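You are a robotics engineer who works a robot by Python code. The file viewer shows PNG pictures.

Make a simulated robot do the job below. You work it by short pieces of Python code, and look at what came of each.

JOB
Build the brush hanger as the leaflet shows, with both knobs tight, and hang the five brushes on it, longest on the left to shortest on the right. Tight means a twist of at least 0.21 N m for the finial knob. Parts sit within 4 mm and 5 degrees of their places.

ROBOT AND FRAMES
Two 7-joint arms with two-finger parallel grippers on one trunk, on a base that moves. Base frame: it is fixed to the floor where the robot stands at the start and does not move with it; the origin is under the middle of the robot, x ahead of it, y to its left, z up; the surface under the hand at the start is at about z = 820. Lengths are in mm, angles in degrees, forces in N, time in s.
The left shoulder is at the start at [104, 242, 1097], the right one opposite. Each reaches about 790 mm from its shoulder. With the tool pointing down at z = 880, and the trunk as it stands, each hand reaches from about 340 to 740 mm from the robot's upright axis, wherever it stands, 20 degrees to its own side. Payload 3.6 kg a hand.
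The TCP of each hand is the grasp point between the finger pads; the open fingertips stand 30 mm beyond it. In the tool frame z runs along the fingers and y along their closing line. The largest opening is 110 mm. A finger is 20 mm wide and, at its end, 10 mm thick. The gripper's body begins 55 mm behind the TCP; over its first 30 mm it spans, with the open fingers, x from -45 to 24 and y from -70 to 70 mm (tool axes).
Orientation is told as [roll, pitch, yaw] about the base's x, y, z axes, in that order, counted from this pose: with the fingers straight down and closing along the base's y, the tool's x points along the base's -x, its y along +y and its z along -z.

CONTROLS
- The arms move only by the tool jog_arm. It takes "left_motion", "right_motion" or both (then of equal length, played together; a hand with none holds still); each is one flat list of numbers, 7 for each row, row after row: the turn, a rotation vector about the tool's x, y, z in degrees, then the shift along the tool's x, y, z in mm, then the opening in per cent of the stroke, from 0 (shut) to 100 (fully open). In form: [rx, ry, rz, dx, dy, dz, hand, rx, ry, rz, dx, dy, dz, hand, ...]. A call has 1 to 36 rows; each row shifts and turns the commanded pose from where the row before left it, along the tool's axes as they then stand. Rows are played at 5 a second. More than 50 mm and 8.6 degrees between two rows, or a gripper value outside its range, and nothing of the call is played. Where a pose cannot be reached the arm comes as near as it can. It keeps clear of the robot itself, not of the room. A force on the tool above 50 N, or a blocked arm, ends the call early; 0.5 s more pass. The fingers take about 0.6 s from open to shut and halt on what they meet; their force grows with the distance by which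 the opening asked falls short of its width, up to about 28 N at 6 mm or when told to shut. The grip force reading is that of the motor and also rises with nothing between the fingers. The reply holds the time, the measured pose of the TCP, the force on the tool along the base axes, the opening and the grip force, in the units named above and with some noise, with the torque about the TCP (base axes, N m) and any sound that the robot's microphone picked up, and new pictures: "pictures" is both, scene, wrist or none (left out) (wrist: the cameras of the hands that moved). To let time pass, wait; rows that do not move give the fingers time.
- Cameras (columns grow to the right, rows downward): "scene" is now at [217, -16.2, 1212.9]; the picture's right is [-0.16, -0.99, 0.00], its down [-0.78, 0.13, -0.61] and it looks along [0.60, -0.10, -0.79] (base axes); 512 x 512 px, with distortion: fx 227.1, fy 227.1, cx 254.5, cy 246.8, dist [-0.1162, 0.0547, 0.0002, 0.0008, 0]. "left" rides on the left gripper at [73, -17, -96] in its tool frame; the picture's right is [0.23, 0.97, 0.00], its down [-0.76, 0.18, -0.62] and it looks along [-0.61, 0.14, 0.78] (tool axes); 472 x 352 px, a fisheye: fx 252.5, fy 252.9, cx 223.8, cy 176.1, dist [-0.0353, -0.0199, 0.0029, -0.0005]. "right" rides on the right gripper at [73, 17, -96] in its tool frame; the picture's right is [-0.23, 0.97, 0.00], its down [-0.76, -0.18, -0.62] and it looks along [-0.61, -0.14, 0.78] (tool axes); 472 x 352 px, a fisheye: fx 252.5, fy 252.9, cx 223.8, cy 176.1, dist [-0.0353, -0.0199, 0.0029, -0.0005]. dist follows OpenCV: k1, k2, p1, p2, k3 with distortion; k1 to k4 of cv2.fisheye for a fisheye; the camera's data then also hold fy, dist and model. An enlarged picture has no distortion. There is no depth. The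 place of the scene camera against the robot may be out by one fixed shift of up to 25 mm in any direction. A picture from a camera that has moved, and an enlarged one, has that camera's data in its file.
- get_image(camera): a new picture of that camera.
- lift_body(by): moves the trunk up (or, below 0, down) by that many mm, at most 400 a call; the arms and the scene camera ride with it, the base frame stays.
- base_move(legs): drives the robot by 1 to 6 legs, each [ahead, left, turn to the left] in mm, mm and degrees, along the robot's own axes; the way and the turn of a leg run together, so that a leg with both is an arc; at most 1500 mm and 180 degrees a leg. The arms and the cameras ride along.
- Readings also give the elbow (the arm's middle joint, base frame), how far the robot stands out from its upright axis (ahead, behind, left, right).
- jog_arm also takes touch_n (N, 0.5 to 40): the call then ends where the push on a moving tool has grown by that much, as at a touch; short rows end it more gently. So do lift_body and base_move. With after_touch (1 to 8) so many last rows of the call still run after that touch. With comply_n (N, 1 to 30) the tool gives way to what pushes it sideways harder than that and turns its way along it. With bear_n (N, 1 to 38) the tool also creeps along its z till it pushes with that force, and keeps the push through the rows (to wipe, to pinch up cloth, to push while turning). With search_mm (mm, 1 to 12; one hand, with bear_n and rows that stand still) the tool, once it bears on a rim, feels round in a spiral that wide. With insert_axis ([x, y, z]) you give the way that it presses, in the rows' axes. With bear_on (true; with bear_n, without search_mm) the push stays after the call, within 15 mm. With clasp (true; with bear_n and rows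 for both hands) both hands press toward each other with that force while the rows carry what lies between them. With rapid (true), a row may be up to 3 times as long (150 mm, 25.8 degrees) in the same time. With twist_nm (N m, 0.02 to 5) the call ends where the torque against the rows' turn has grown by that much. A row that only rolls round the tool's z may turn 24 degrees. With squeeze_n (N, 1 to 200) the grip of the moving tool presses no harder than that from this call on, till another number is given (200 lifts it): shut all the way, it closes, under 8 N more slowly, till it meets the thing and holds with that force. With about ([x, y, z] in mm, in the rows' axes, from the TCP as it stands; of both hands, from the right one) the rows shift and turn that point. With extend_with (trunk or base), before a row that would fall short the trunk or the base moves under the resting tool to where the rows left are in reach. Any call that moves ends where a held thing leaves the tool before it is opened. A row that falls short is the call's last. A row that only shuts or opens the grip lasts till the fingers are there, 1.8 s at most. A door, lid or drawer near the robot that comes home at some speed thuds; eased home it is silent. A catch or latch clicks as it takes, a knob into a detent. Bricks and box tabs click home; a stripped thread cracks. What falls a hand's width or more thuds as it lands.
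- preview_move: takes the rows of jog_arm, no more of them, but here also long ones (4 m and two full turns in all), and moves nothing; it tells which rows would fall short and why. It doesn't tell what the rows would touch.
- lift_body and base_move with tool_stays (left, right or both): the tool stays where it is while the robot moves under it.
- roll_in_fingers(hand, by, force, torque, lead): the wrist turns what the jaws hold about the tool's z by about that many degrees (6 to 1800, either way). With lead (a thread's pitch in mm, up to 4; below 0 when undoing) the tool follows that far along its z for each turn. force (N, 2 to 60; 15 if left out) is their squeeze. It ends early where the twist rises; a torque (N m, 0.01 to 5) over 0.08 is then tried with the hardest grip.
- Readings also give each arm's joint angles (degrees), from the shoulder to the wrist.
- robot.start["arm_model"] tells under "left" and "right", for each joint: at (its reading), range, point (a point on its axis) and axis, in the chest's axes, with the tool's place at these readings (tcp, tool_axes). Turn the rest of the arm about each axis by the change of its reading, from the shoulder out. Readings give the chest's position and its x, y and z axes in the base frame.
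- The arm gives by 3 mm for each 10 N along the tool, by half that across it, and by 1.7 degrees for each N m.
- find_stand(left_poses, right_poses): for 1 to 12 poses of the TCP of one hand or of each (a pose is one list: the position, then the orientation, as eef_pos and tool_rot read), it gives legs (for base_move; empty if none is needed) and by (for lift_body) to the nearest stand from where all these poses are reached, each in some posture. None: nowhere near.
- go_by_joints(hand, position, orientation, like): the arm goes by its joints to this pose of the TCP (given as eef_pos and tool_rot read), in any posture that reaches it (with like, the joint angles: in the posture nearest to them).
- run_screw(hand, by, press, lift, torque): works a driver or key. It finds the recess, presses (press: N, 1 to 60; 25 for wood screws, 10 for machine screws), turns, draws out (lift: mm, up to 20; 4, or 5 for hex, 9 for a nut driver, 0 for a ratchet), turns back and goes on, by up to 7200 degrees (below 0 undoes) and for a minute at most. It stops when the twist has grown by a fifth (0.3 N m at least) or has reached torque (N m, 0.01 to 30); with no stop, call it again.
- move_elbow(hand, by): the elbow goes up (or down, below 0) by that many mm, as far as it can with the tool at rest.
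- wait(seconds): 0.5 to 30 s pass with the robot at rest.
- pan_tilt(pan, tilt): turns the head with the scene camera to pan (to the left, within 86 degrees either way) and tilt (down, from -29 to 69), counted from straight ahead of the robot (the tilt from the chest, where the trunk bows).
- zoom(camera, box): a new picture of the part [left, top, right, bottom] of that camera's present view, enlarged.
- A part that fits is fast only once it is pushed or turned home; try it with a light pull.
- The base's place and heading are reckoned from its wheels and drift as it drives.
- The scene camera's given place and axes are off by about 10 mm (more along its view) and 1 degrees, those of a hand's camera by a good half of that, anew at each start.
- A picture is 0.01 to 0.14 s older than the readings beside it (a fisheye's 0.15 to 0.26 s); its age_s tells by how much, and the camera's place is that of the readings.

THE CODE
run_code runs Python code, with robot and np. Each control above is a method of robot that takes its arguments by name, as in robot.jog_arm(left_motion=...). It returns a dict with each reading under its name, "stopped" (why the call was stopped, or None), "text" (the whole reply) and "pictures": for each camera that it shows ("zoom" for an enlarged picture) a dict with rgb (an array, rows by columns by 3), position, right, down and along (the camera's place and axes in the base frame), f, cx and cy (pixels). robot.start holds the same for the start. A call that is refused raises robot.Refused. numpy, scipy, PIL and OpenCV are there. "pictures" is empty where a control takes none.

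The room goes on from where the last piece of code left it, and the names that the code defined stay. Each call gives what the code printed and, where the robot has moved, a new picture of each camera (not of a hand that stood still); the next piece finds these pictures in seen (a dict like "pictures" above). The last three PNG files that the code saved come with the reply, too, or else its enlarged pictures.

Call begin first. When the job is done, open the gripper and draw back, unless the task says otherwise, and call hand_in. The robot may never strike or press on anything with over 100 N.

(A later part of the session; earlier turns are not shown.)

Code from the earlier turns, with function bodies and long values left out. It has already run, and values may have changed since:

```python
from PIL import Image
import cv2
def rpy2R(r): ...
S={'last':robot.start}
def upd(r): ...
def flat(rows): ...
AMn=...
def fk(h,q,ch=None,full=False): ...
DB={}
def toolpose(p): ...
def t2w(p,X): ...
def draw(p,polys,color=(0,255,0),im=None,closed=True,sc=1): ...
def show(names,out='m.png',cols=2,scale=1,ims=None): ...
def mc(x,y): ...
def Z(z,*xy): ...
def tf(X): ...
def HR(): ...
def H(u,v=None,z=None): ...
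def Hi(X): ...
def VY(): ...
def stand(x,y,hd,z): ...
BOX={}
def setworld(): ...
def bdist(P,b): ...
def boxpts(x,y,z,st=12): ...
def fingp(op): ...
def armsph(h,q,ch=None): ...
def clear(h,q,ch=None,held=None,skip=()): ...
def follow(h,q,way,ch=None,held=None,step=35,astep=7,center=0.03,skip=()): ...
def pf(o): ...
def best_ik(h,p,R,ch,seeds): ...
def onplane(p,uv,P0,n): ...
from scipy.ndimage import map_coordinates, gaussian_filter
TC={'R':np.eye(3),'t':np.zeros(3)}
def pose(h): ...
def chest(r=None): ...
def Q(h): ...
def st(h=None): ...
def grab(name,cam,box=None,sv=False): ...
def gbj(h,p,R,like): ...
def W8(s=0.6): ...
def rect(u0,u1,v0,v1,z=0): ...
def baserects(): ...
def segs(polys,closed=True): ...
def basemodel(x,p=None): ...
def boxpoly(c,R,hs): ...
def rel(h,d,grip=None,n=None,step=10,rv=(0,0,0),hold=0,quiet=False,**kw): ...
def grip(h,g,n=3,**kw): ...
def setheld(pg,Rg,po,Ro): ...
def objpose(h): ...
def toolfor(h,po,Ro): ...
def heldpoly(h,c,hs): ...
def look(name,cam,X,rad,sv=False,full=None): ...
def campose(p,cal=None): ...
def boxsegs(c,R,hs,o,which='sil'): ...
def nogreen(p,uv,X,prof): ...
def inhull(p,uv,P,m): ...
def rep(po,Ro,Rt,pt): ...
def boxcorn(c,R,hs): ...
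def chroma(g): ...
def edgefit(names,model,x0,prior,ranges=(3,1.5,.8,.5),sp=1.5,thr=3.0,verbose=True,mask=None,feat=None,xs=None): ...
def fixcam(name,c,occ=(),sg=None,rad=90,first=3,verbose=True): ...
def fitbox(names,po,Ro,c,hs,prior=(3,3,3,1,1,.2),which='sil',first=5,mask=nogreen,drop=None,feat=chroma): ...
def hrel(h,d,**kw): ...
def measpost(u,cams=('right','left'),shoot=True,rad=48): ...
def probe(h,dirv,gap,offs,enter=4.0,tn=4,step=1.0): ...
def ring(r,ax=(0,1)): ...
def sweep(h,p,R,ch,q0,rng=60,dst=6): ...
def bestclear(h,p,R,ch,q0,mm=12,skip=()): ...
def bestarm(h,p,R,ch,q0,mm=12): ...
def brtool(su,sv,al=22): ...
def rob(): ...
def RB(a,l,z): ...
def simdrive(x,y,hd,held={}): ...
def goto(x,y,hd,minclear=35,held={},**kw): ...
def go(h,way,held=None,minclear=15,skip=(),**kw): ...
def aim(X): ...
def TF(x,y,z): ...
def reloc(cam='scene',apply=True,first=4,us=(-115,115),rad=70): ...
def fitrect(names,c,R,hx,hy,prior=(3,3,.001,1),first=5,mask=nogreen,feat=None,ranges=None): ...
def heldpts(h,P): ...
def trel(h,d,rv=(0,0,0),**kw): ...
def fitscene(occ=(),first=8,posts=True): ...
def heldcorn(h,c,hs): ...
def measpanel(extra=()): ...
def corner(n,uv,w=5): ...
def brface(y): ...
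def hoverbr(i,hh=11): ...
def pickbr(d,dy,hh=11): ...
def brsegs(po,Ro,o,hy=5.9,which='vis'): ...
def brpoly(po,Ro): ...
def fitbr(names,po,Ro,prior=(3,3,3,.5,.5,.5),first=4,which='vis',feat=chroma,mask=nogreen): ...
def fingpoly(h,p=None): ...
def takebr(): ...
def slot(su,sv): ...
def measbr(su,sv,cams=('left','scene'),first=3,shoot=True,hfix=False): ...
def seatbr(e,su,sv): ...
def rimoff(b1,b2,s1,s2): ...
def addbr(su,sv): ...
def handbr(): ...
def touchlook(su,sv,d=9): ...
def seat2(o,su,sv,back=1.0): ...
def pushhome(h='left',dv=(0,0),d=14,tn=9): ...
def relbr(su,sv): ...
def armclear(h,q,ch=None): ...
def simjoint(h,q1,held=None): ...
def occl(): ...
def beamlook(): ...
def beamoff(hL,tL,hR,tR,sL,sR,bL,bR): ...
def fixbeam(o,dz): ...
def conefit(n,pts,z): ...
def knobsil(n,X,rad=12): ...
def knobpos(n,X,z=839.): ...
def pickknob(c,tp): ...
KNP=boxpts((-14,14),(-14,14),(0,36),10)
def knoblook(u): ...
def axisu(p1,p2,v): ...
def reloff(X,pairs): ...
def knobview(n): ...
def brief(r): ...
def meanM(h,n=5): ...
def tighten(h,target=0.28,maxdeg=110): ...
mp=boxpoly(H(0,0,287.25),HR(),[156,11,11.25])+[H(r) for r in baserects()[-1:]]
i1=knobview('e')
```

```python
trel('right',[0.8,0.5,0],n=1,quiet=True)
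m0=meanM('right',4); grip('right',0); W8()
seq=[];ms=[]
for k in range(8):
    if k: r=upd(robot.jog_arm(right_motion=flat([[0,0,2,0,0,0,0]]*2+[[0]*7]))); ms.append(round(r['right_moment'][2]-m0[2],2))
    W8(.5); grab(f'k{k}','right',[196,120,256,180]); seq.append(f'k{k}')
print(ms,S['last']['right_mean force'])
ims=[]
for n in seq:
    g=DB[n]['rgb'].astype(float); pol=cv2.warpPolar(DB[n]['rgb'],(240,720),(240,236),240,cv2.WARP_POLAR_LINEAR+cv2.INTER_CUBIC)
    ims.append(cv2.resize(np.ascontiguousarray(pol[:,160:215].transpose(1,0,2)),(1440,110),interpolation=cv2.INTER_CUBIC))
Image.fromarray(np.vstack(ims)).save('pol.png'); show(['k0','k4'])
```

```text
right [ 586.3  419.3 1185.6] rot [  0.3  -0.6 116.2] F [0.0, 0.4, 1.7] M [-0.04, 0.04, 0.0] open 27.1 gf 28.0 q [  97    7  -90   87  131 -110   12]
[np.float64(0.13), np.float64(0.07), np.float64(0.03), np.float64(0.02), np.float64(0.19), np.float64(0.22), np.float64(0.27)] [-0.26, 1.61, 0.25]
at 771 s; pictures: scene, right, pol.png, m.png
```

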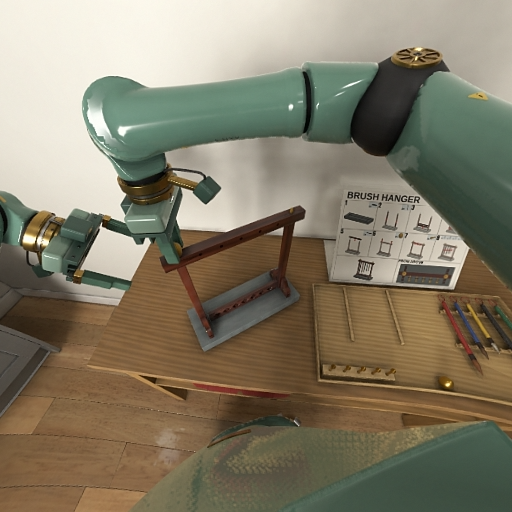

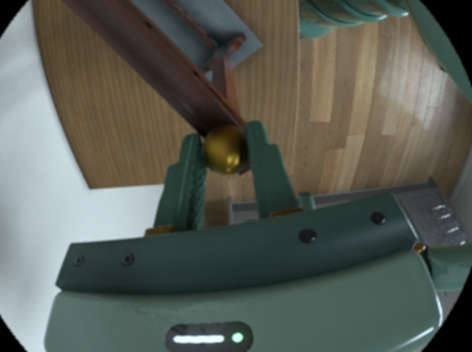

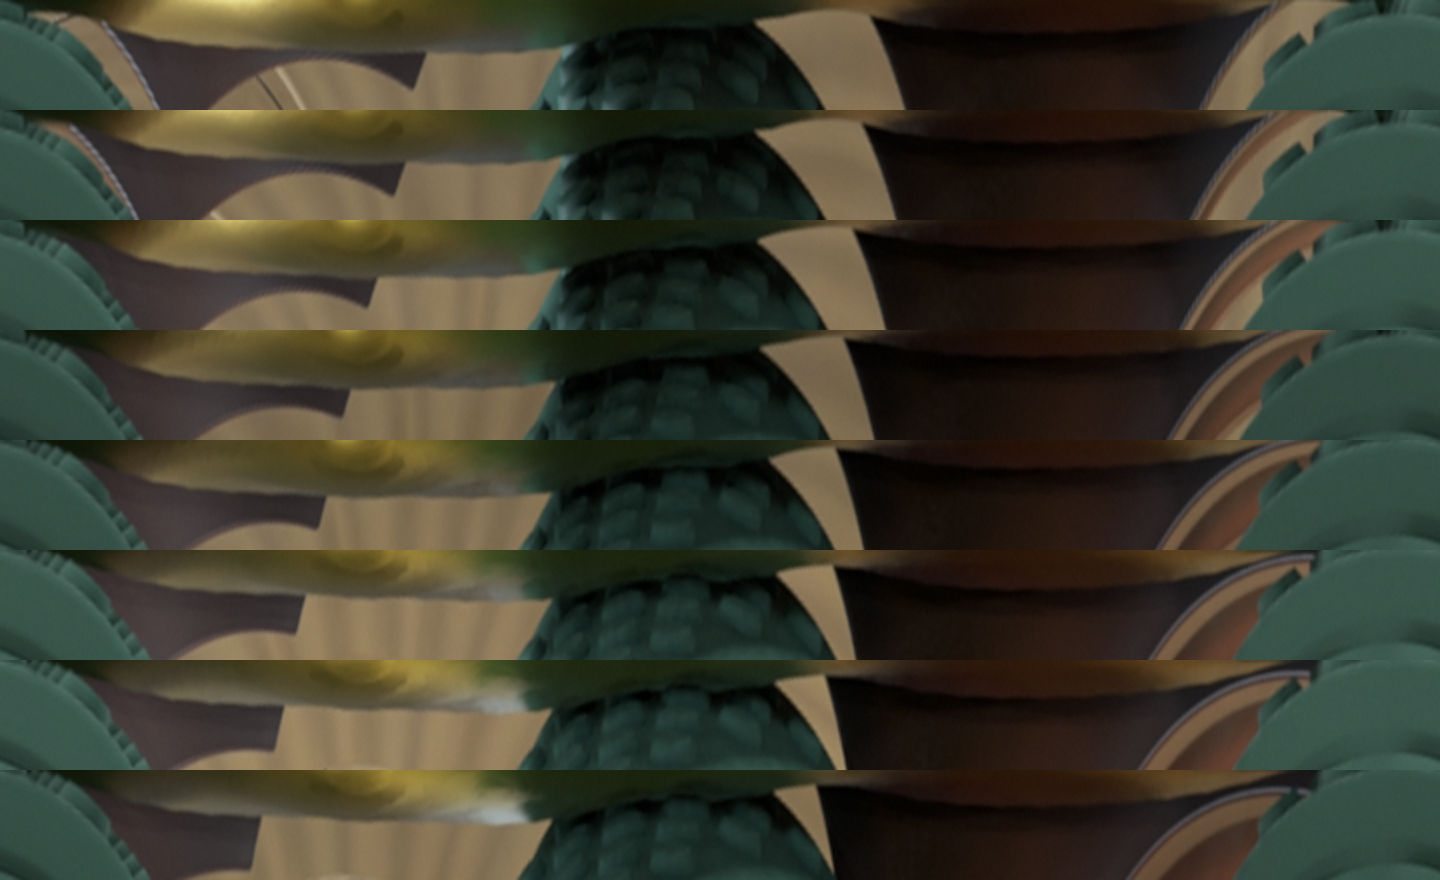

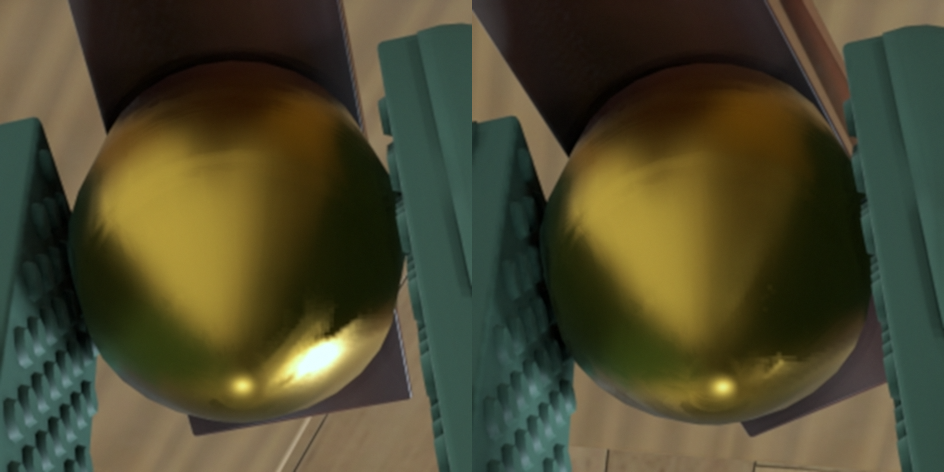

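```python
L=[W8(.5) for i in range(8)]; print([round(r['right_moment'][2]-m0[2],2) for r in L],L[-1]['right_opening'],L[-1]['right_mean force'])
log=[]
for k in range(14):
    r=upd(robot.jog_arm(right_motion=flat([[0,0,1.5,0,0,0,0],[0]*7]))); a=r['right_moment'][2]-m0[2]; b=W8(.5)['right_moment'][2]-m0[2]
    log.append((round(a,2),round(b,2),r['right_opening']))
    if (a+b)/2>0.29: break
print([(float(a),float(b),c) for a,b,c in log]); st('right')
```

```text
[np.float64(0.16), np.float64(0.12), np.float64(0.1), np.float64(0.12), np.float64(0.11), np.float64(0.1), np.float64(0.08), np.float64(0.1)] 25.8 [-0.48, 0.88, 0.01]
[(0.28, 0.26, 25.8), (0.31, 0.18, 25.8), (0.28, 0.2, 25.8), (0.31, 0.24, 25.8), (0.37, 0.28, 25.9)]
right [ 586.2  418.7 1185.6] rot [ 0.4 -0.5 81.3] F [-1.0, 1.5, 0.9] M [0.06, 0.02, 0.29] open 25.9 gf 27.9 q [ 102    7  -96   88  132 -102   42]
at 780 s; pictures: scene, right
```

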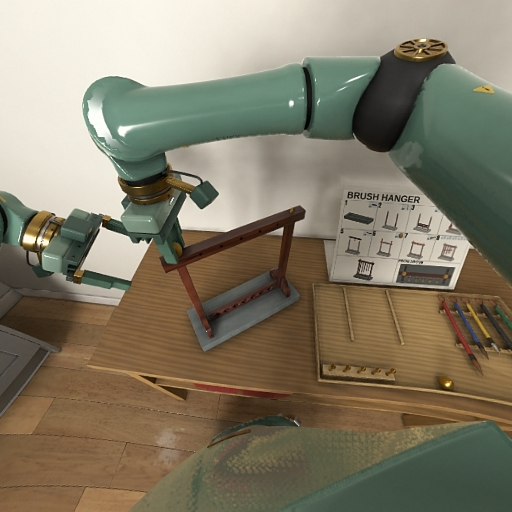

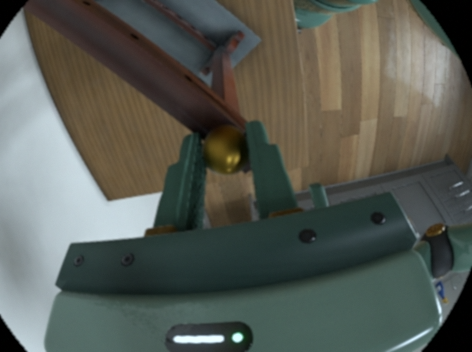

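```python
def radprof(n,c=(240,236),a0=50,a1=135,r0=165,r1=205):
    g=gaussian_filter(DB[n]['rgb'].astype(float),(.6,.6,0)); out=[]
    for a in np.radians(np.arange(a0,a1,.5)):
        r=np.arange(r0,r1,.2); P=np.array(c)+np.outer(r,[np.cos(a),np.sin(a)])
        v=np.stack([map_coordinates(g[...,k],[P[:,1],P[:,0]],order=3) for k in range(3)],1)
        d=np.linalg.norm(v[8:]-v[:-8],axis=1); j=d.argmax(); lo,hi=max(0,j-7),min(len(d),j+8); w=np.clip(d[lo:hi]-.5*d[j],0,None); out.append((r[4:-4][lo:hi]*w).sum()/w.sum())
    return np.array(out)
grab('k8','right',[196,120,256,180])
from scipy.ndimage import gaussian_filter1d, median_filter
img=np.full((900,1100,3),255,np.uint8)
for i,n in enumerate(seq+['k8']):
    r=median_filter(radprof(n),3); hpf=gaussian_filter1d(r,1.5)-gaussian_filter1d(r,9,mode='nearest')
    pts=np.c_[np.arange(len(r))*6+30,50+i*95-np.clip(hpf,-1,1)*60].astype(np.int32); cv2.polylines(img,[pts],False,(0,0,0),1,cv2.LINE_AA); cv2.putText(img,n,(2,50+i*95),0,.5,(200,0,0))
Image.fromarray(img).save('pol.png')
```

```text
at 780 s; pictures: pol.png
```

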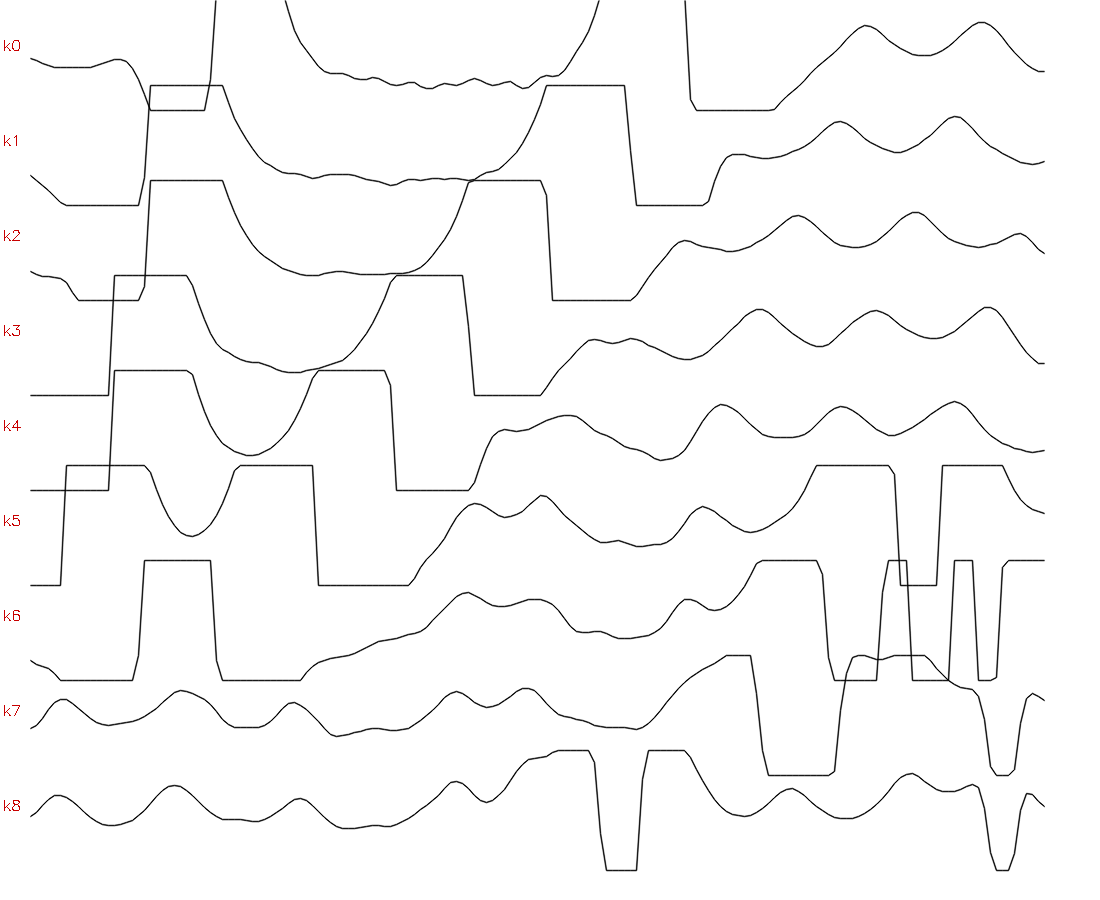

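```python
r=robot.wait(seconds=1.0)
print(r['text'])
print(m0)
```

```text
time: 780.8
left_eef_pos: [593.7, 519.9, 1151.1]
left_tool_rot: [0.4, -55.3, -89.0]
left_contact_force: [-0.7, 0.2, -0.8]
left_mean force: [0.21, -0.07, -0.04]
left_moment: [-0.04, 0.0, 0.0]
left_opening: 109.9
left_grip_force: 0.1
left_joint angles: [44.3, 31.0, -28.4, 91.7, 134.5, -111.6, -24.2]
left_elbow: [321.3, 726.6, 1155.0]
right_eef_pos: [584.4, 414.2, 1185.6]
right_tool_rot: [0.4, -0.6, 81.1]
right_contact_force: [-0.6, 2.4, 1.3]
right_mean force: [-0.44, 1.96, 1.38]
right_moment: [0.02, 0.03, 0.15]
right_opening: 25.9
right_grip_force: 28.1
right_joint angles: [102.4, 7.0, -96.5, 87.5, 132.1, -102.0, 42.5]
right_elbow: [566.4, 120.1, 1391.0]
trunk travel left (down, up): [-458.0, 305.0]
robot x, y, heading: [175.5, 295.5, 12.3]
stands out: [543.0, 312.0, 467.0, 310.0]
chest position: [189.2, 298.1, 1344.6]
chest axes: [[0.9757, 0.2148, -0.0438], [-0.215, 0.9766, -0.0004], [0.0427, 0.0098, 0.999]]
head pan, tilt: [-15.7, 48.5]
[-0.01 -0.    0.01]
at 781 s; pictures: scene
```

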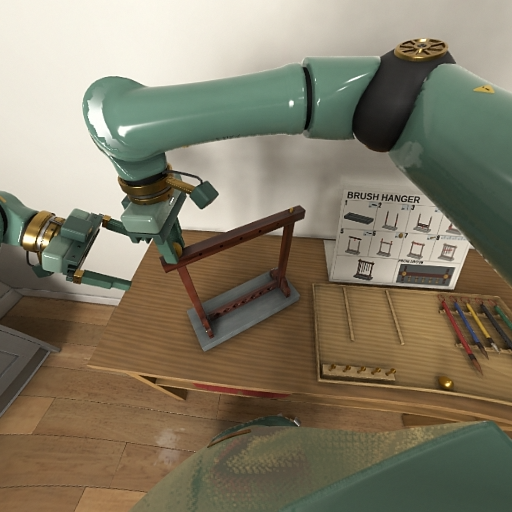

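```python
KN=H(-125.3,0,320)
look('t0','left',KN,25)
log=[]
for i in range(6):
    r=upd(robot.jog_arm(right_motion=flat([[0,0,1.5,0,0,0.004,0]])))
    ex=[l for l in r['text'].split('\n') if 'sound' in l or 'crack' in l or 'heard' in l]
    a=r['right_moment'][2]
    b=W8(.5)['right_moment'][2]
    log.append((a,b,r['right_opening'],r['right_tool_rot'][2]))
    if ex or a>0.45: print(ex); break
print(log)
look('t1','left',KN,25)
show(['t0','t1'])
```

```text
[(0.34, 0.23, 25.9, 79.9), (0.36, 0.22, 25.9, 78.4), (0.38, 0.27, 25.9, 77.1), (0.39, 0.2, 26.1, 75.3), (0.32, 0.22, 26.0, 73.6), (0.36, 0.27, 26.1, 72.3)]
at 787 s; pictures: scene, right, m.png
```

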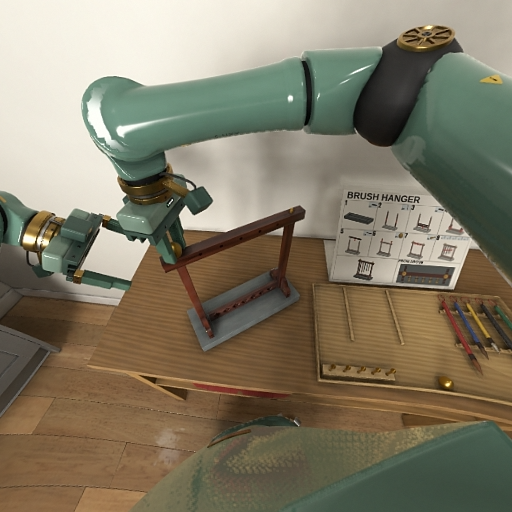

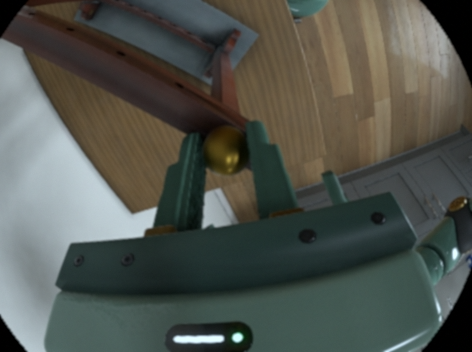

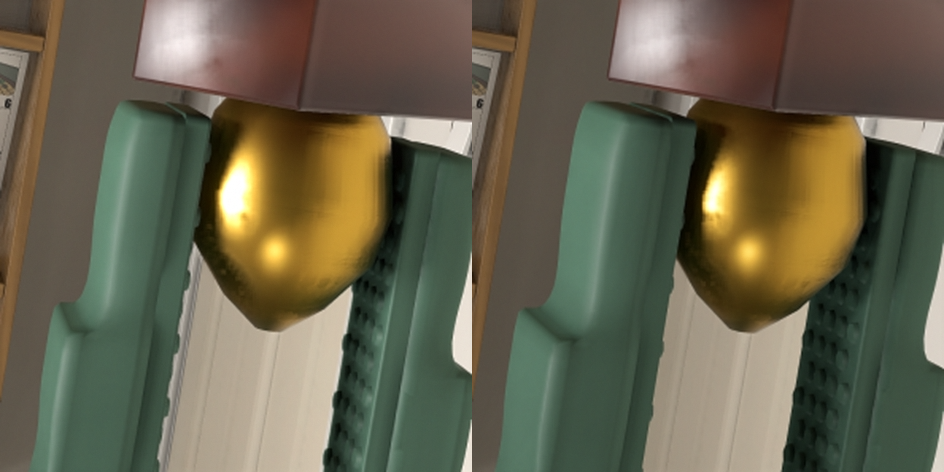

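```python
log=[]
for i in range(8):
    r=upd(robot.jog_arm(right_motion=flat([[0,0,1.5,0,0,0.004,0]])))
    ex=[l for l in r['text'].split('\n') if 'sound' in l or 'crack' in l or 'heard' in l]
    a=r['right_moment'][2]
    b=W8(.5)['right_moment'][2]
    log.append((a,b,r['right_opening'],r['right_tool_rot'][2]))
    if ex or a>0.47: print(ex); break
print(log)
look('t2','left',KN,25)
show(['t1','t2'])
```

```text
[(0.35, 0.22, 26.2, 70.6), (0.28, 0.3, 26.2, 69.4), (0.34, 0.23, 26.2, 68.0), (0.31, 0.21, 26.6, 66.3), (0.34, 0.22, 26.8, 64.7), (0.29, 0.23, 26.9, 63.3), (0.29, 0.27, 26.9, 62.0), (0.29, 0.14, 26.8, 60.2)]
at 794 s; pictures: scene, right, m.png
```

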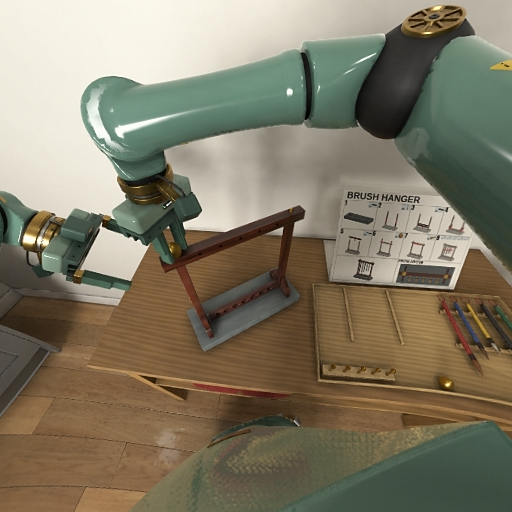

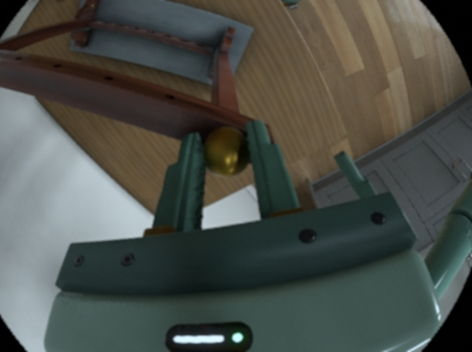

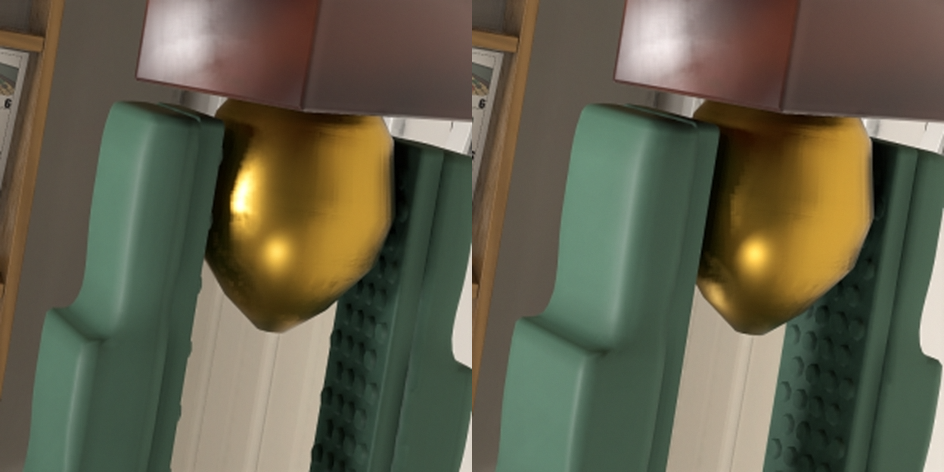

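```python
r=grip('right',40); W8()
look('t3','left',KN,25)
rel('right',[0,0,70],step=15)
st('right'); st('left'); print(rob())
```

```text
right [ 586.5  419.6 1185.9] rot [ 0.7 -0.1 59.7] F [1.1, -0.7, -0.1] M [-0.01, 0.01, 0.0] open 43.8 gf 0.0 q [ 106    6 -101   87  134  -97   61]
right [ 585.4  418.6 1255.1] rot [ 0.7 -0.1 59.7] F [0.3, -0.6, -0.4] M [-0.05, -0.02, 0.03] open 43.8 gf 0.0 q [ 114    6  -98   84  145 -104   62]
right [ 585.4  418.6 1255.1] rot [ 0.7 -0.1 59.7] F [0.3, -0.6, -0.4] M [-0.05, -0.02, 0.03] open 43.8 gf 0.0 q [ 114    6  -98   84  145 -104   62]
left [ 595.4  524.2 1151. ] rot [  0.4 -55.3 -88.9] F [0.3, -0.4, 1.1] M [-0.01, -0.01, -0.02] open 109.9 gf 0.0 q [  44   31  -28   92  134 -112  -24]
(np.float64(177.39351112585976), np.float64(299.53364276759237), np.float64(12.366850280553928))
at 797 s; pictures: scene, right, 1372_zoom.png
```

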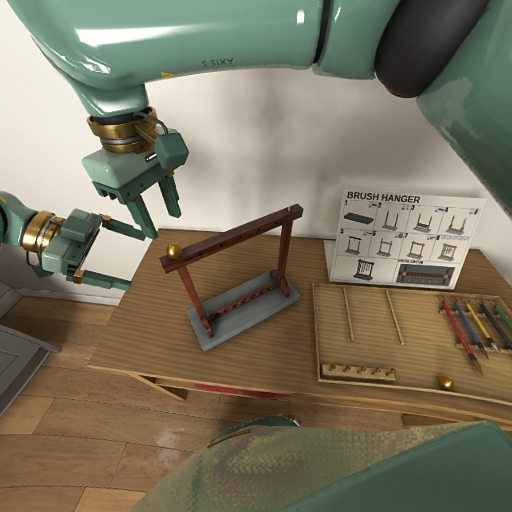

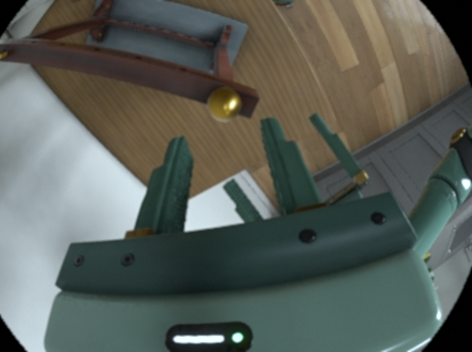

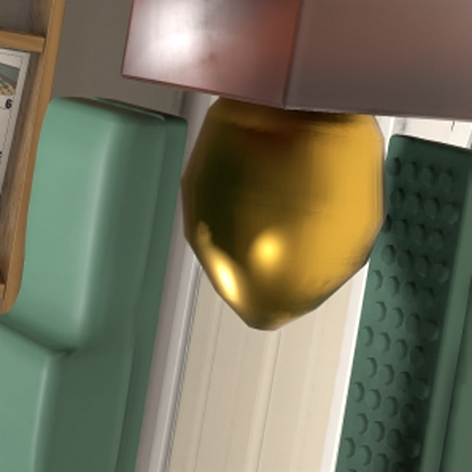

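```python
print(TF(411.6,-118.6,825),H(125.3,0,309.7)); print(BOX.keys()); print(TC)
```

```text
[ 387.02 -183.56  825.  ] [ 691.69  192.53 1160.54]
dict_keys(['table', 'wall', 'tray', 'leaf', 'base', 'postL', 'postR', 'panel', 'br1-1', 'br-1-1', 'br11', 'br-11', 'beam'])
{'R': array([[ 1., -0.,  0.],
       [ 0.,  1.,  0.],
       [ 0.,  0.,  1.]]), 't': array([2.24, 3.83, 0.  ])}
at 797 s; pictures: none, as the robot has not moved
```

```python
print(KNP.shape, KNP.min(0), KNP.max(0))
```

```text
(68, 3) [-14. -14.   0.] [14. 14. 36.]
at 797 s; pictures: none, as the robot has not moved
```

```python
K2=TF(411.6,-118.6,858.5); S2=H(125.3,0,335)
q0=Q('right')
for sx,sy,hd,z in [(130,150,0,1347),(110,120,0,1347),(110,80,0,1347),(130,150,-10,1347),(110,100,10,1347),(110,100,0,1280),(90,60,10,1300)]:
    ch=stand(sx,sy,hd,z); print((sx,sy,hd,z),'x\'',tf([sx,sy,0])[0].round())
    for yw in (-9,40,81,116):
        print('   yaw',yw,'pick',bestarm('right',K2,rpy2R([0,0,yw]),ch,[20,30,-40,110,60,-60,60]),'stud',bestarm('right',S2,rpy2R([0,0,yw]),ch,q0))
```

```text
(130, 150, 0, 1347) x' 104.0
   yaw -9 pick ((135, 'wrist-tray'), 33, [4, 59, -46, 111, 67, -82, 76]) stud None
   yaw 40 pick ((135, 'wrist-tray'), 33, [11, 62, -56, 111, 67, -77, 29]) stud None
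   yaw 81 pick ((135, 'wrist-tray'), 33, [14, 63, -60, 111, 67, -76, -11]) stud None
   yaw 116 pick ((135, 'wrist-tray'), 33, [14, 63, -60, 111, 67, -76, -46]) stud None
(110, 120, 0, 1347) x' 89.0
   yaw -9 pick ((135, 'wrist-tray'), 35, [9, 54, -49, 109, 68, -87, 80]) stud None
   yaw 40 pick ((135, 'wrist-tray'), 35, [16, 57, -59, 109, 68, -83, 33]) stud None
   yaw 81 pick ((135, 'wrist-tray'), 35, [19, 58, -62, 109, 68, -81, -7]) stud None
   yaw 116 pick ((135, 'wrist-tray'), 35, [19, 58, -63, 109, 68, -81, -42]) stud None
(110, 80, 0, 1347) x' 96.0
   yaw -9 pick ((135, 'wrist-tray'), 34, [11, 49, -52, 110, 66, -93, 86]) stud None
   yaw 40 pick ((135, 'wrist-tray'), 34, [19, 52, -62, 110, 67, -87, 40]) stud None
   yaw 81 pick ((135, 'wrist-tray'), 34, [22, 53, -66, 110, 67, -86, 0]) stud None
   yaw 116 pick ((135, 'wrist-tray'), 34, [22, 53, -67, 110, 67, -85, -35]) stud None
(130, 150, -10, 1347) x' 104.0
   yaw -9 pick ((135, 'wrist-tray'), 40, [17, 50, -54, 104, 70, -90, 71]) stud None
   yaw 40 pick ((135, 'wrist-tray'), 40, [23, 52, -62, 104, 71, -85, 24]) stud None
   yaw 81 pick ((135, 'wrist-tray'), 40, [25, 52, -65, 104, 71, -84, -17]) stud None
   yaw 116 pick ((135, 'wrist-tray'), 40, [25, 52, -64, 104, 71, -84, -52]) stud None
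(110, 100, 10, 1347) x' 92.0
   yaw -9 pick ((135, 'wrist-tray'), 28, [-4, 61, -43, 116, 62, -81, 89]) stud None
   yaw 40 pick ((135, 'wrist-tray'), 28, [5, 64, -55, 116, 62, -76, 43]) stud None
   yaw 81 pick ((135, 'wrist-tray'), 28, [9, 65, -60, 116, 62, -74, 3]) stud None
   yaw 116 pick ((135, 'wrist-tray'), 28, [10, 66, -61, 116, 62, -74, -31]) stud None
(110, 100, 0, 1280) x' 92.0
   yaw -9 pick ((135, 'wrist-tray'), 19, [15, 60, -50, 125, 75, -97, 93]) stud None
   yaw 40 pick ((135, 'wrist-tray'), 19, [23, 63, -60, 125, 75, -93, 46]) stud None
   yaw 81 pick ((135, 'wrist-tray'), 19, [26, 64, -64, 125, 74, -91, 5]) stud None
   yaw 116 pick ((135, 'wrist-tray'), 19, [27, 64, -64, 125, 74, -91, -29]) stud None
(90, 60, 10, 1300) x' 79.0
   yaw -9 pick ((135, 'wrist-tray'), 20, [5, 60, -45, 124, 69, -94, 100]) stud None
   yaw 40 pick ((135, 'wrist-tray'), 20, [14, 63, -57, 124, 69, -89, 53]) stud None
   yaw 81 pick ((135, 'wrist-tray'), 20, [19, 65, -62, 124, 69, -87, 13]) stud None
   yaw 116 pick ((135, 'wrist-tray'), 20, [20, 65, -63, 124, 69, -86, -21]) stud None
at 797 s; pictures: none, as the robot has not moved
```

```python
print(AMn['right']['rng'],AMn['left']['rng'])
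print(chest(), stand(177,299,12.4,1345))
for sx,sy,hd,z in [(130,150,0,1347),(130,150,0,1420),(140,220,0,1347),(140,220,0,1420),(150,280,-10,1400),(160,300,0,1400)]:
    ch=stand(sx,sy,hd,z); print((sx,sy,hd,z),'x\'',tf([sx,sy,0])[0].round())
    for yw in (26,116):
        print('   yaw',yw,'pick',bestarm('right',K2,rpy2R([0,0,yw]),ch,[20,50,-50,110,60,-80,0],mm=5),'stud',bestarm('right',S2,rpy2R([0,0,yw]),ch,[80,10,-90,80,110,-100,90-yw],mm=5))
```

```text
[[ -66.  170.]
 [ -23.  147.]
 [-147.  147.]
 [   2.  144.]
 [-164.  164.]
 [-164.  164.]
 [-172.  172.]] [[ -66.  170.]
 [ -23.  147.]
 [-147.  147.]
 [   2.  144.]
 [-164.  164.]
 [-164.  164.]
 [-172.  172.]]
(array([ 193.09,  301.45, 1343.9 ]), array([[ 0.98, -0.22,  0.04],
       [ 0.22,  0.98,  0.01],
       [-0.04, -0.  ,  1.  ]])) (array([ 180.91,  299.86, 1345.  ]), array([[ 0.98, -0.21,  0.  ],
       [ 0.21,  0.98,  0.  ],
       [ 0.  ,  0.  ,  1.  ]]))
(130, 150, 0, 1347) x' 104.0
   yaw 26 pick ((135, 'wrist-tray'), 33, [6, 60, -49, 111, 67, -80, 42]) stud None
   yaw 116 pick ((135, 'wrist-tray'), 33, [14, 63, -60, 111, 67, -76, -46]) stud None
(130, 150, 0, 1420) x' 104.0
   yaw 26 pick ((135, 'wrist-tray'), 49, [4, 51, -49, 95, 59, -72, 32]) stud None
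   yaw 116 pick ((135, 'wrist-tray'), 49, [12, 54, -62, 95, 60, -66, -53]) stud None
(140, 220, 0, 1347) x' 103.0
   yaw 26 pick ((135, 'wrist-tray'), 38, [1, 69, -46, 106, 70, -68, 30]) stud ((155, 'wrist-postR'), 24, [88, 1, -78, 49, 122, -120, 62])
   yaw 116 pick ((135, 'wrist-tray'), 38, [10, 72, -58, 106, 70, -64, -59]) stud ((155, 'wrist-postR'), 24, [88, 1, -78, 49, 122, -121, -28])
(140, 220, 0, 1420) x' 103.0
   yaw 26 pick ((135, 'wrist-tray'), 53, [2, 58, -48, 91, 64, -62, 21]) stud ((155, 'wrist-postR'), 24, [82, 1, -84, 48, 115, -109, 56])
   yaw 116 pick ((135, 'wrist-tray'), 53, [10, 61, -61, 91, 65, -57, -66]) stud ((155, 'wrist-postR'), 24, [82, 1, -84, 48, 115, -109, -34])
(150, 280, -10, 1400) x' 103.0
   yaw 26 pick ((135, 'wrist-tray'), 61, [12, 54, -47, 83, 73, -70, 5]) stud ((155, 'wrist-postR'), 17, [82, -6, -76, 41, 112, -115, 48])
   yaw 116 pick ((135, 'wrist-tray'), 61, [19, 58, -59, 83, 75, -64, -83]) stud ((155, 'wrist-postR'), 17, [82, -6, -76, 41, 111, -115, -42])
(160, 300, 0, 1400) x' 109.0
   yaw 26 pick ((135, 'wrist-tray'), 56, [-1, 68, -48, 88, 74, -51, 7]) stud ((155, 'wrist-postR'), 41, [84, 18, -84, 69, 120, -112, 61])
   yaw 116 pick ((135, 'wrist-tray'), 56, [7, 71, -59, 88, 75, -47, -81]) stud ((155, 'wrist-postR'), 41, [84, 18, -84, 69, 120, -112, -29])
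at 797 s; pictures: none, as the robot has not moved
```

```python
x0,y0,h0=rob(); ch=stand(x0,y0,h0,1400)
for yw in (-9,26,60,116):
    print('   yaw',yw,'pick',bestarm('right',K2,rpy2R([0,0,yw]),ch,[20,50,-50,110,60,-80,0],mm=5),'stud',bestarm('right',S2,rpy2R([0,0,yw]),ch,[80,10,-90,80,110,-100,90-yw],mm=5))
way=[(H(0,-60,410),rpy2R([0,0,40])),(np.array([520,0,1200]),rpy2R([0,0,10])),(K2+[0,0,150],rpy2R([0,0,-9])),(K2+[0,0,60],rpy2R([0,0,-9]))]
pf(follow('right',Q('right'),way))
pf(follow('right',Q('right'),way,ch=ch))
```

```text
yaw -9 pick ((135, 'wrist-tray'), 50, [-16, 81, -57, 94, 59, -24, 62]) stud ((155, 'wrist-postR'), 43, [83, 41, -85, 92, 121, -111, 109])
   yaw 26 pick ((135, 'wrist-tray'), 50, [-13, 81, -61, 94, 58, -23, 28]) stud ((155, 'wrist-postR'), 44, [78, 40, -77, 92, 120, -118, 77])
   yaw 60 pick ((135, 'wrist-tray'), 50, [-11, 81, -63, 94, 58, -23, -6]) stud ((155, 'wrist-postR'), 44, [77, 40, -76, 92, 120, -118, 43])
   yaw 116 pick ((135, 'wrist-tray'), 50, [-8, 81, -67, 94, 57, -23, -61]) stud ((155, 'wrist-postR'), 44, [77, 40, -76, 92, 120, -118, -13])
    q [ 120.   31. -103.  109.  144. -102.   79.] marg 20 err 0.0 dq 6 clear 149.0 hand-postL
    q [ 126.   92. -112.  138.  140. -122.   92.] marg 6 err 0.0 dq 8 clear 144.5 hand-postR
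    q [ 120.  147. -125.  128.   96. -109.   45.] marg 0 err 0.0 dq 7 clear 205.3 hand-beam
    q [ 125.  147. -141.  116.   79.  -93.   35.] marg 0 err 0.2 dq 6 clear 118.5 hand-tray
    q [ 110.   31. -105.  109.  134.  -96.   77.] marg 21 err 0.0 dq 6 clear 159.4 hand-postL
    q [ 111.   90. -114.  137.  123. -107.   83.] marg 7 err 0.0 dq 7 clear 144.5 hand-postR
    q [ 100.  128. -137.  120.   83.  -73.   44.] marg 5 err 0.0 dq 6 clear 205.3 hand-beam
    q [  96.  107. -147.  108.   68.  -40.   51.] marg 0 err 97.3 dq 21 clear 157.1 hand-tray
at 797 s; pictures: none, as the robot has not moved
```

```python
r=upd(robot.lift_body(by=50)); st('right'); st('left')
go('right',[(np.array([560,130,1280]),rpy2R([0,0,30]))])
def jsim(h,q0,q1,held=None,n=20,ch=None):
    q0=np.array(q0,float);q1=np.array(q1,float)
    L=[(clear(h,q0+(q1-q0)*t,ch,held),fk(h,q0+(q1-q0)*t,ch)[0]) for t in np.linspace(0,1,n)]
    print('jsim clear',min(a[0] for a in L),'path',[np.round(a[1]).astype(int).tolist() for a in L[::4]])
pH=K2+[0,0,130]; RH=rpy2R([0,0,-9])
b=bestarm('right',pH,RH,chest(),[0,80,-57,94,59,-40,62]); print(b)
jsim('right',Q('right'),b[2])
```

```text
right [ 585.6  419.5 1304.4] rot [ 0.4 -0.3 59.6] F [0.2, -0.2, 0.4] M [-0.02, 0.01, -0.02] open 43.8 gf 0.1 q [ 113    6  -99   83  145 -104   60]
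left [ 594.3  524.1 1200.2] rot [  0.4 -55.3 -88.9] F [0.8, -0.4, -0.3] M [0.0, -0.01, 0.04] open 109.9 gf 0.0 q [ 51  38 -42  90 138 -99 -33]
plan clear (183.3, 'hand-postR') marg 17
right [ 562.   130.8 1280.7] rot [-0.2  0.1 30.5] F [-0.8, 0.5, 0.7] M [-0.04, 0.04, 0.04] open 43.8 gf 0.1 q [ 125   59 -112  128  140 -104   79]
((265, 'wrist-tray'), 25, [-4, 108, -71, 119, 53, -18, 74])
jsim clear (np.float64(90.4), 'hand-postR') path [[559, 130, 1280], [566, 122, 1176], [550, 70, 1078], [504, -22, 1005], [439, -122, 980]]
at 801 s; pictures: scene, right, left
```

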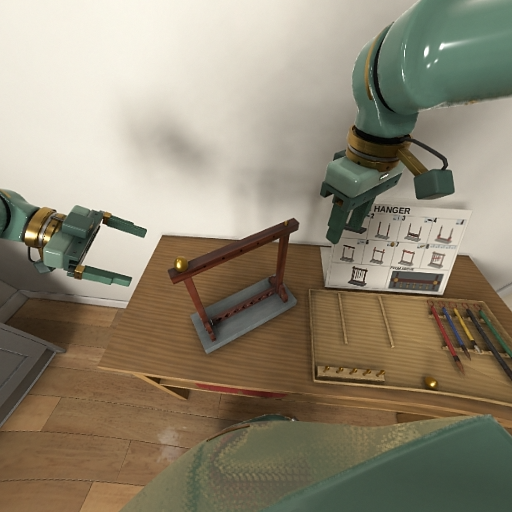

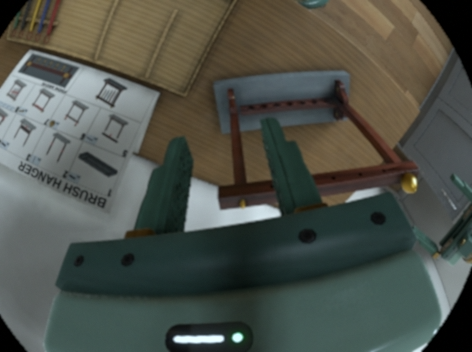

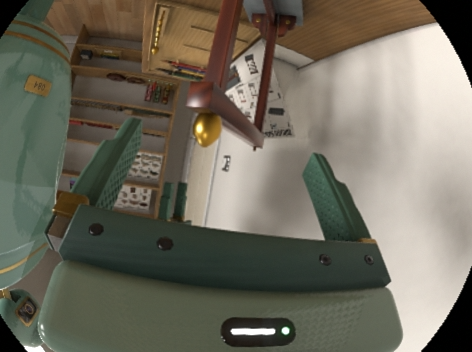

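```python
r=upd(robot.move_elbow(hand='right',by=-250)); st('right'); print(r['right_elbow'])
way=[(np.array([570,-60,1200]),rpy2R([0,0,5])),(np.array([500,-160,1050]),RH),(pH,RH)]
pf(follow('right',Q('right'),way))
```

```text
right [ 560.4  129.  1280.5] rot [-0.2  0.1 30.4] F [-0.4, 0.1, 0.0] M [0.01, -0.01, 0.0] open 43.8 gf 0.1 q [  72   55  -52  128  160 -153  117]
[496.0, -129.5, 1347.3]
    q [ 17.  98. -22. 123. 123. -97.  67.] marg 9 err 0.0 dq 19 clear 178.8 hand-postR
    q [ 17. 105. -63. 116.  96. -49.  53.] marg 20 err 0.0 dq 12 clear 206.6 hand-beam
    q [ 15. 106. -86. 119.  62. -24.  65.] marg 25 err 0.0 dq 11 clear 188.5 hand-tray
at 803 s; pictures: scene
```

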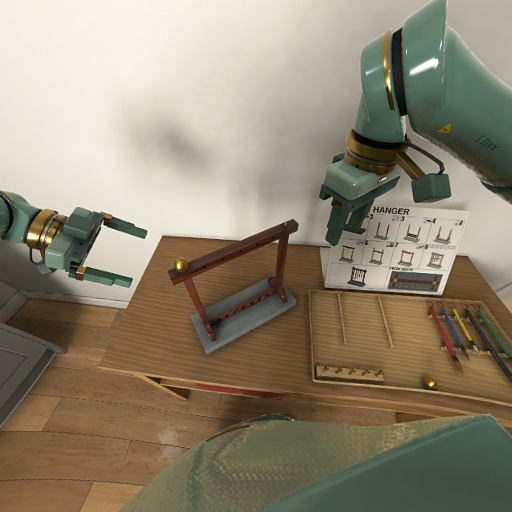

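```python
go('right',way+[(K2+[0,0,55],RH)],grip=44)
W8(); look('a','right',TF(411.6,-118.6,842),35); show(['a'],ims=[draw('a',[t2w('a',[[0,0,0],[0,0,95]])])],scale=2)
```

```text
plan clear (113.5, 'hand-tray') marg 9
right [ 388.  -183.   912.5] rot [-0.2  0.2 -8.6] F [0.2, 0.4, 0.8] M [-0.02, 0.01, -0.02] open 48.8 gf 0.0 q [  28   93 -102  107   53  -24   71]
at 810 s; pictures: scene, right, m.png
```

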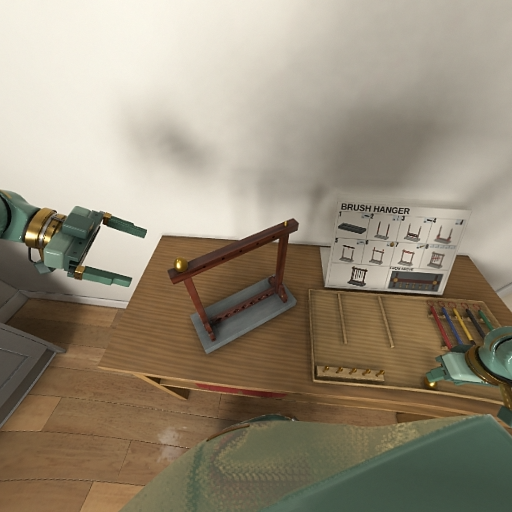

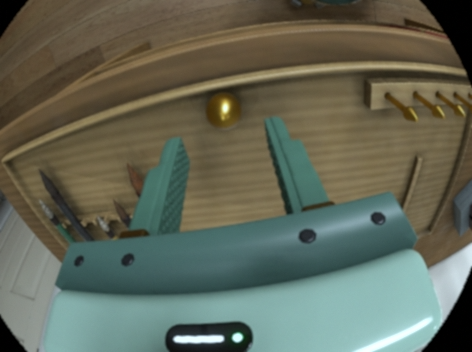

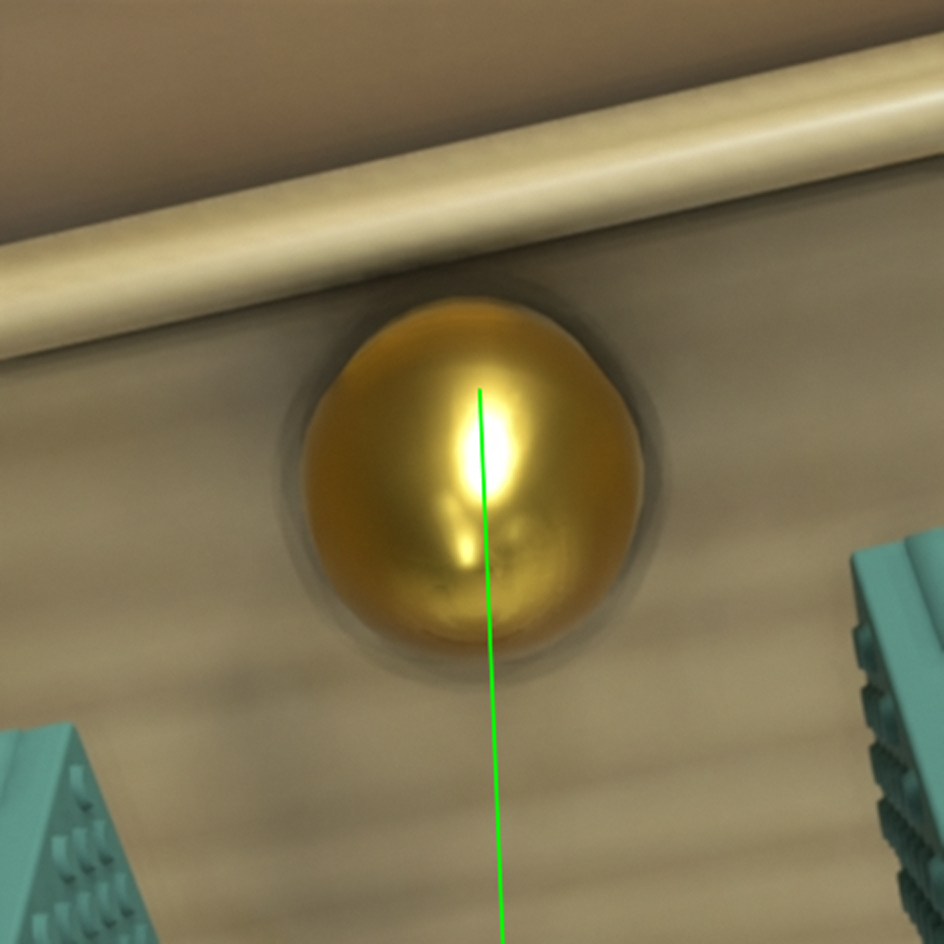

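```python
pts=[mc(*a)[1] for a in [(303,480),(643,470),(470,297),(475,655),(340,375),(605,370),(345,595),(605,590)]]
c1,r1=conefit('a',pts,839); tp1=t2w('a',[[0,0,toolpose(DB['a'])[0][2]-839]])[0]; print(c1,r1,tp1,c1-tp1)
rel('right',[0,0,0],rv=(0,0,70)); W8(); look('b','right',c1,35); show(['b'],ims=[draw('b',[t2w('b',[[0,0,0],[0,0,95]])])],scale=2)
```

```text
[ 386.49 -183.17  839.  ] 13.653562266152274 [ 387.36 -182.64  839.  ] [-0.87 -0.53 -0.  ]
right [ 387.3 -183.4  914.7] rot [-0.2  0.1 61.3] F [0.1, 0.7, -0.8] M [-0.04, -0.01, 0.01] open 48.8 gf 0.1 q [ 22  93 -96 107  52 -23   2]
at 814 s; pictures: scene, right, m.png
```

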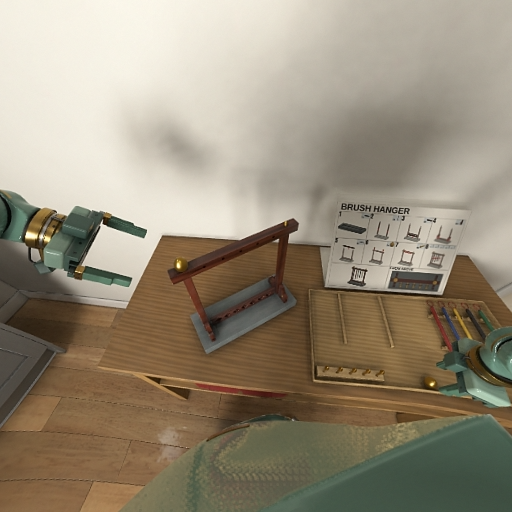

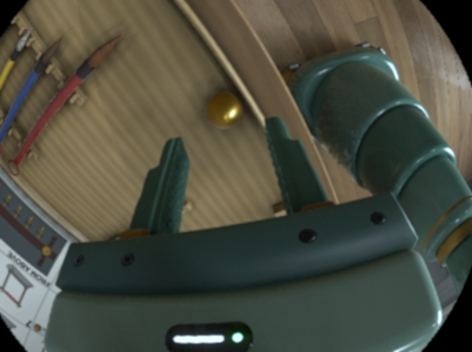

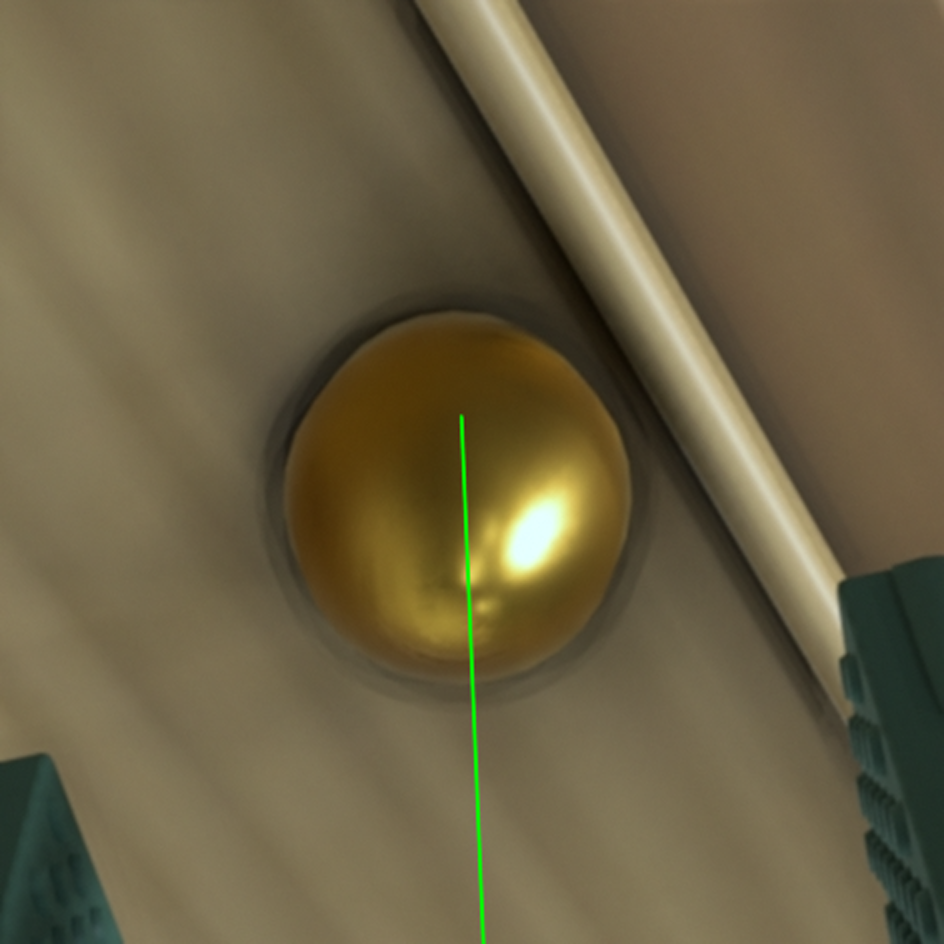

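```python
pts=[mc(*a)[1] for a in [(285,495),(631,490),(460,311),(462,682),(330,370),(590,380),(330,615),(590,615)]]
c2,r2=conefit('b',pts,839); tp2=t2w('b',[[0,0,toolpose(DB['b'])[0][2]-839]])[0]; print(c2,r2,tp2,c2-tp2)
rel('right',[0,0,0],rv=(0,0,-70),grip=38); W8()
pickknob(np.array([-0.3,-0.5,0]),np.zeros(3))
```

```text
[ 386.87 -184.29  839.  ] 13.911027970578282 [ 387.09 -183.22  839.  ] [-0.21 -1.07 -0.  ]
right [ 387.6 -183.9  914.3] rot [ 0.1  0.2 -9. ] F [-0.3, -0.9, 0.1] M [0.01, -0.01, -0.03] open 41.8 gf 0.1 q [ 24  93 -98 107  54 -23  70]
right [ 387.7 -183.   859.9] rot [ 0.   0.3 -8.8] F [0.2, -0.8, 0.1] M [0.01, 0.01, -0.01] open 41.8 gf 0.0 q [ 21  83 -98  96  49 -19  74]
right [ 388.2 -183.1  860.1] rot [-0.   0.3 -8.9] F [0.0, 0.4, 1.8] M [0.01, -0.02, 0.03] open 26.7 gf 27.6 q [ 21  83 -98  96  49 -19  74]
right [ 386.6 -184.   938.3] rot [-0.   0.3 -8.9] F [-0.5, 0.7, -1.6] M [0.02, 0.0, 0.0] open 26.7 gf 27.7 q [ 25  97 -97 111  58 -25  67]
at 824 s; pictures: scene, right, m.png
```

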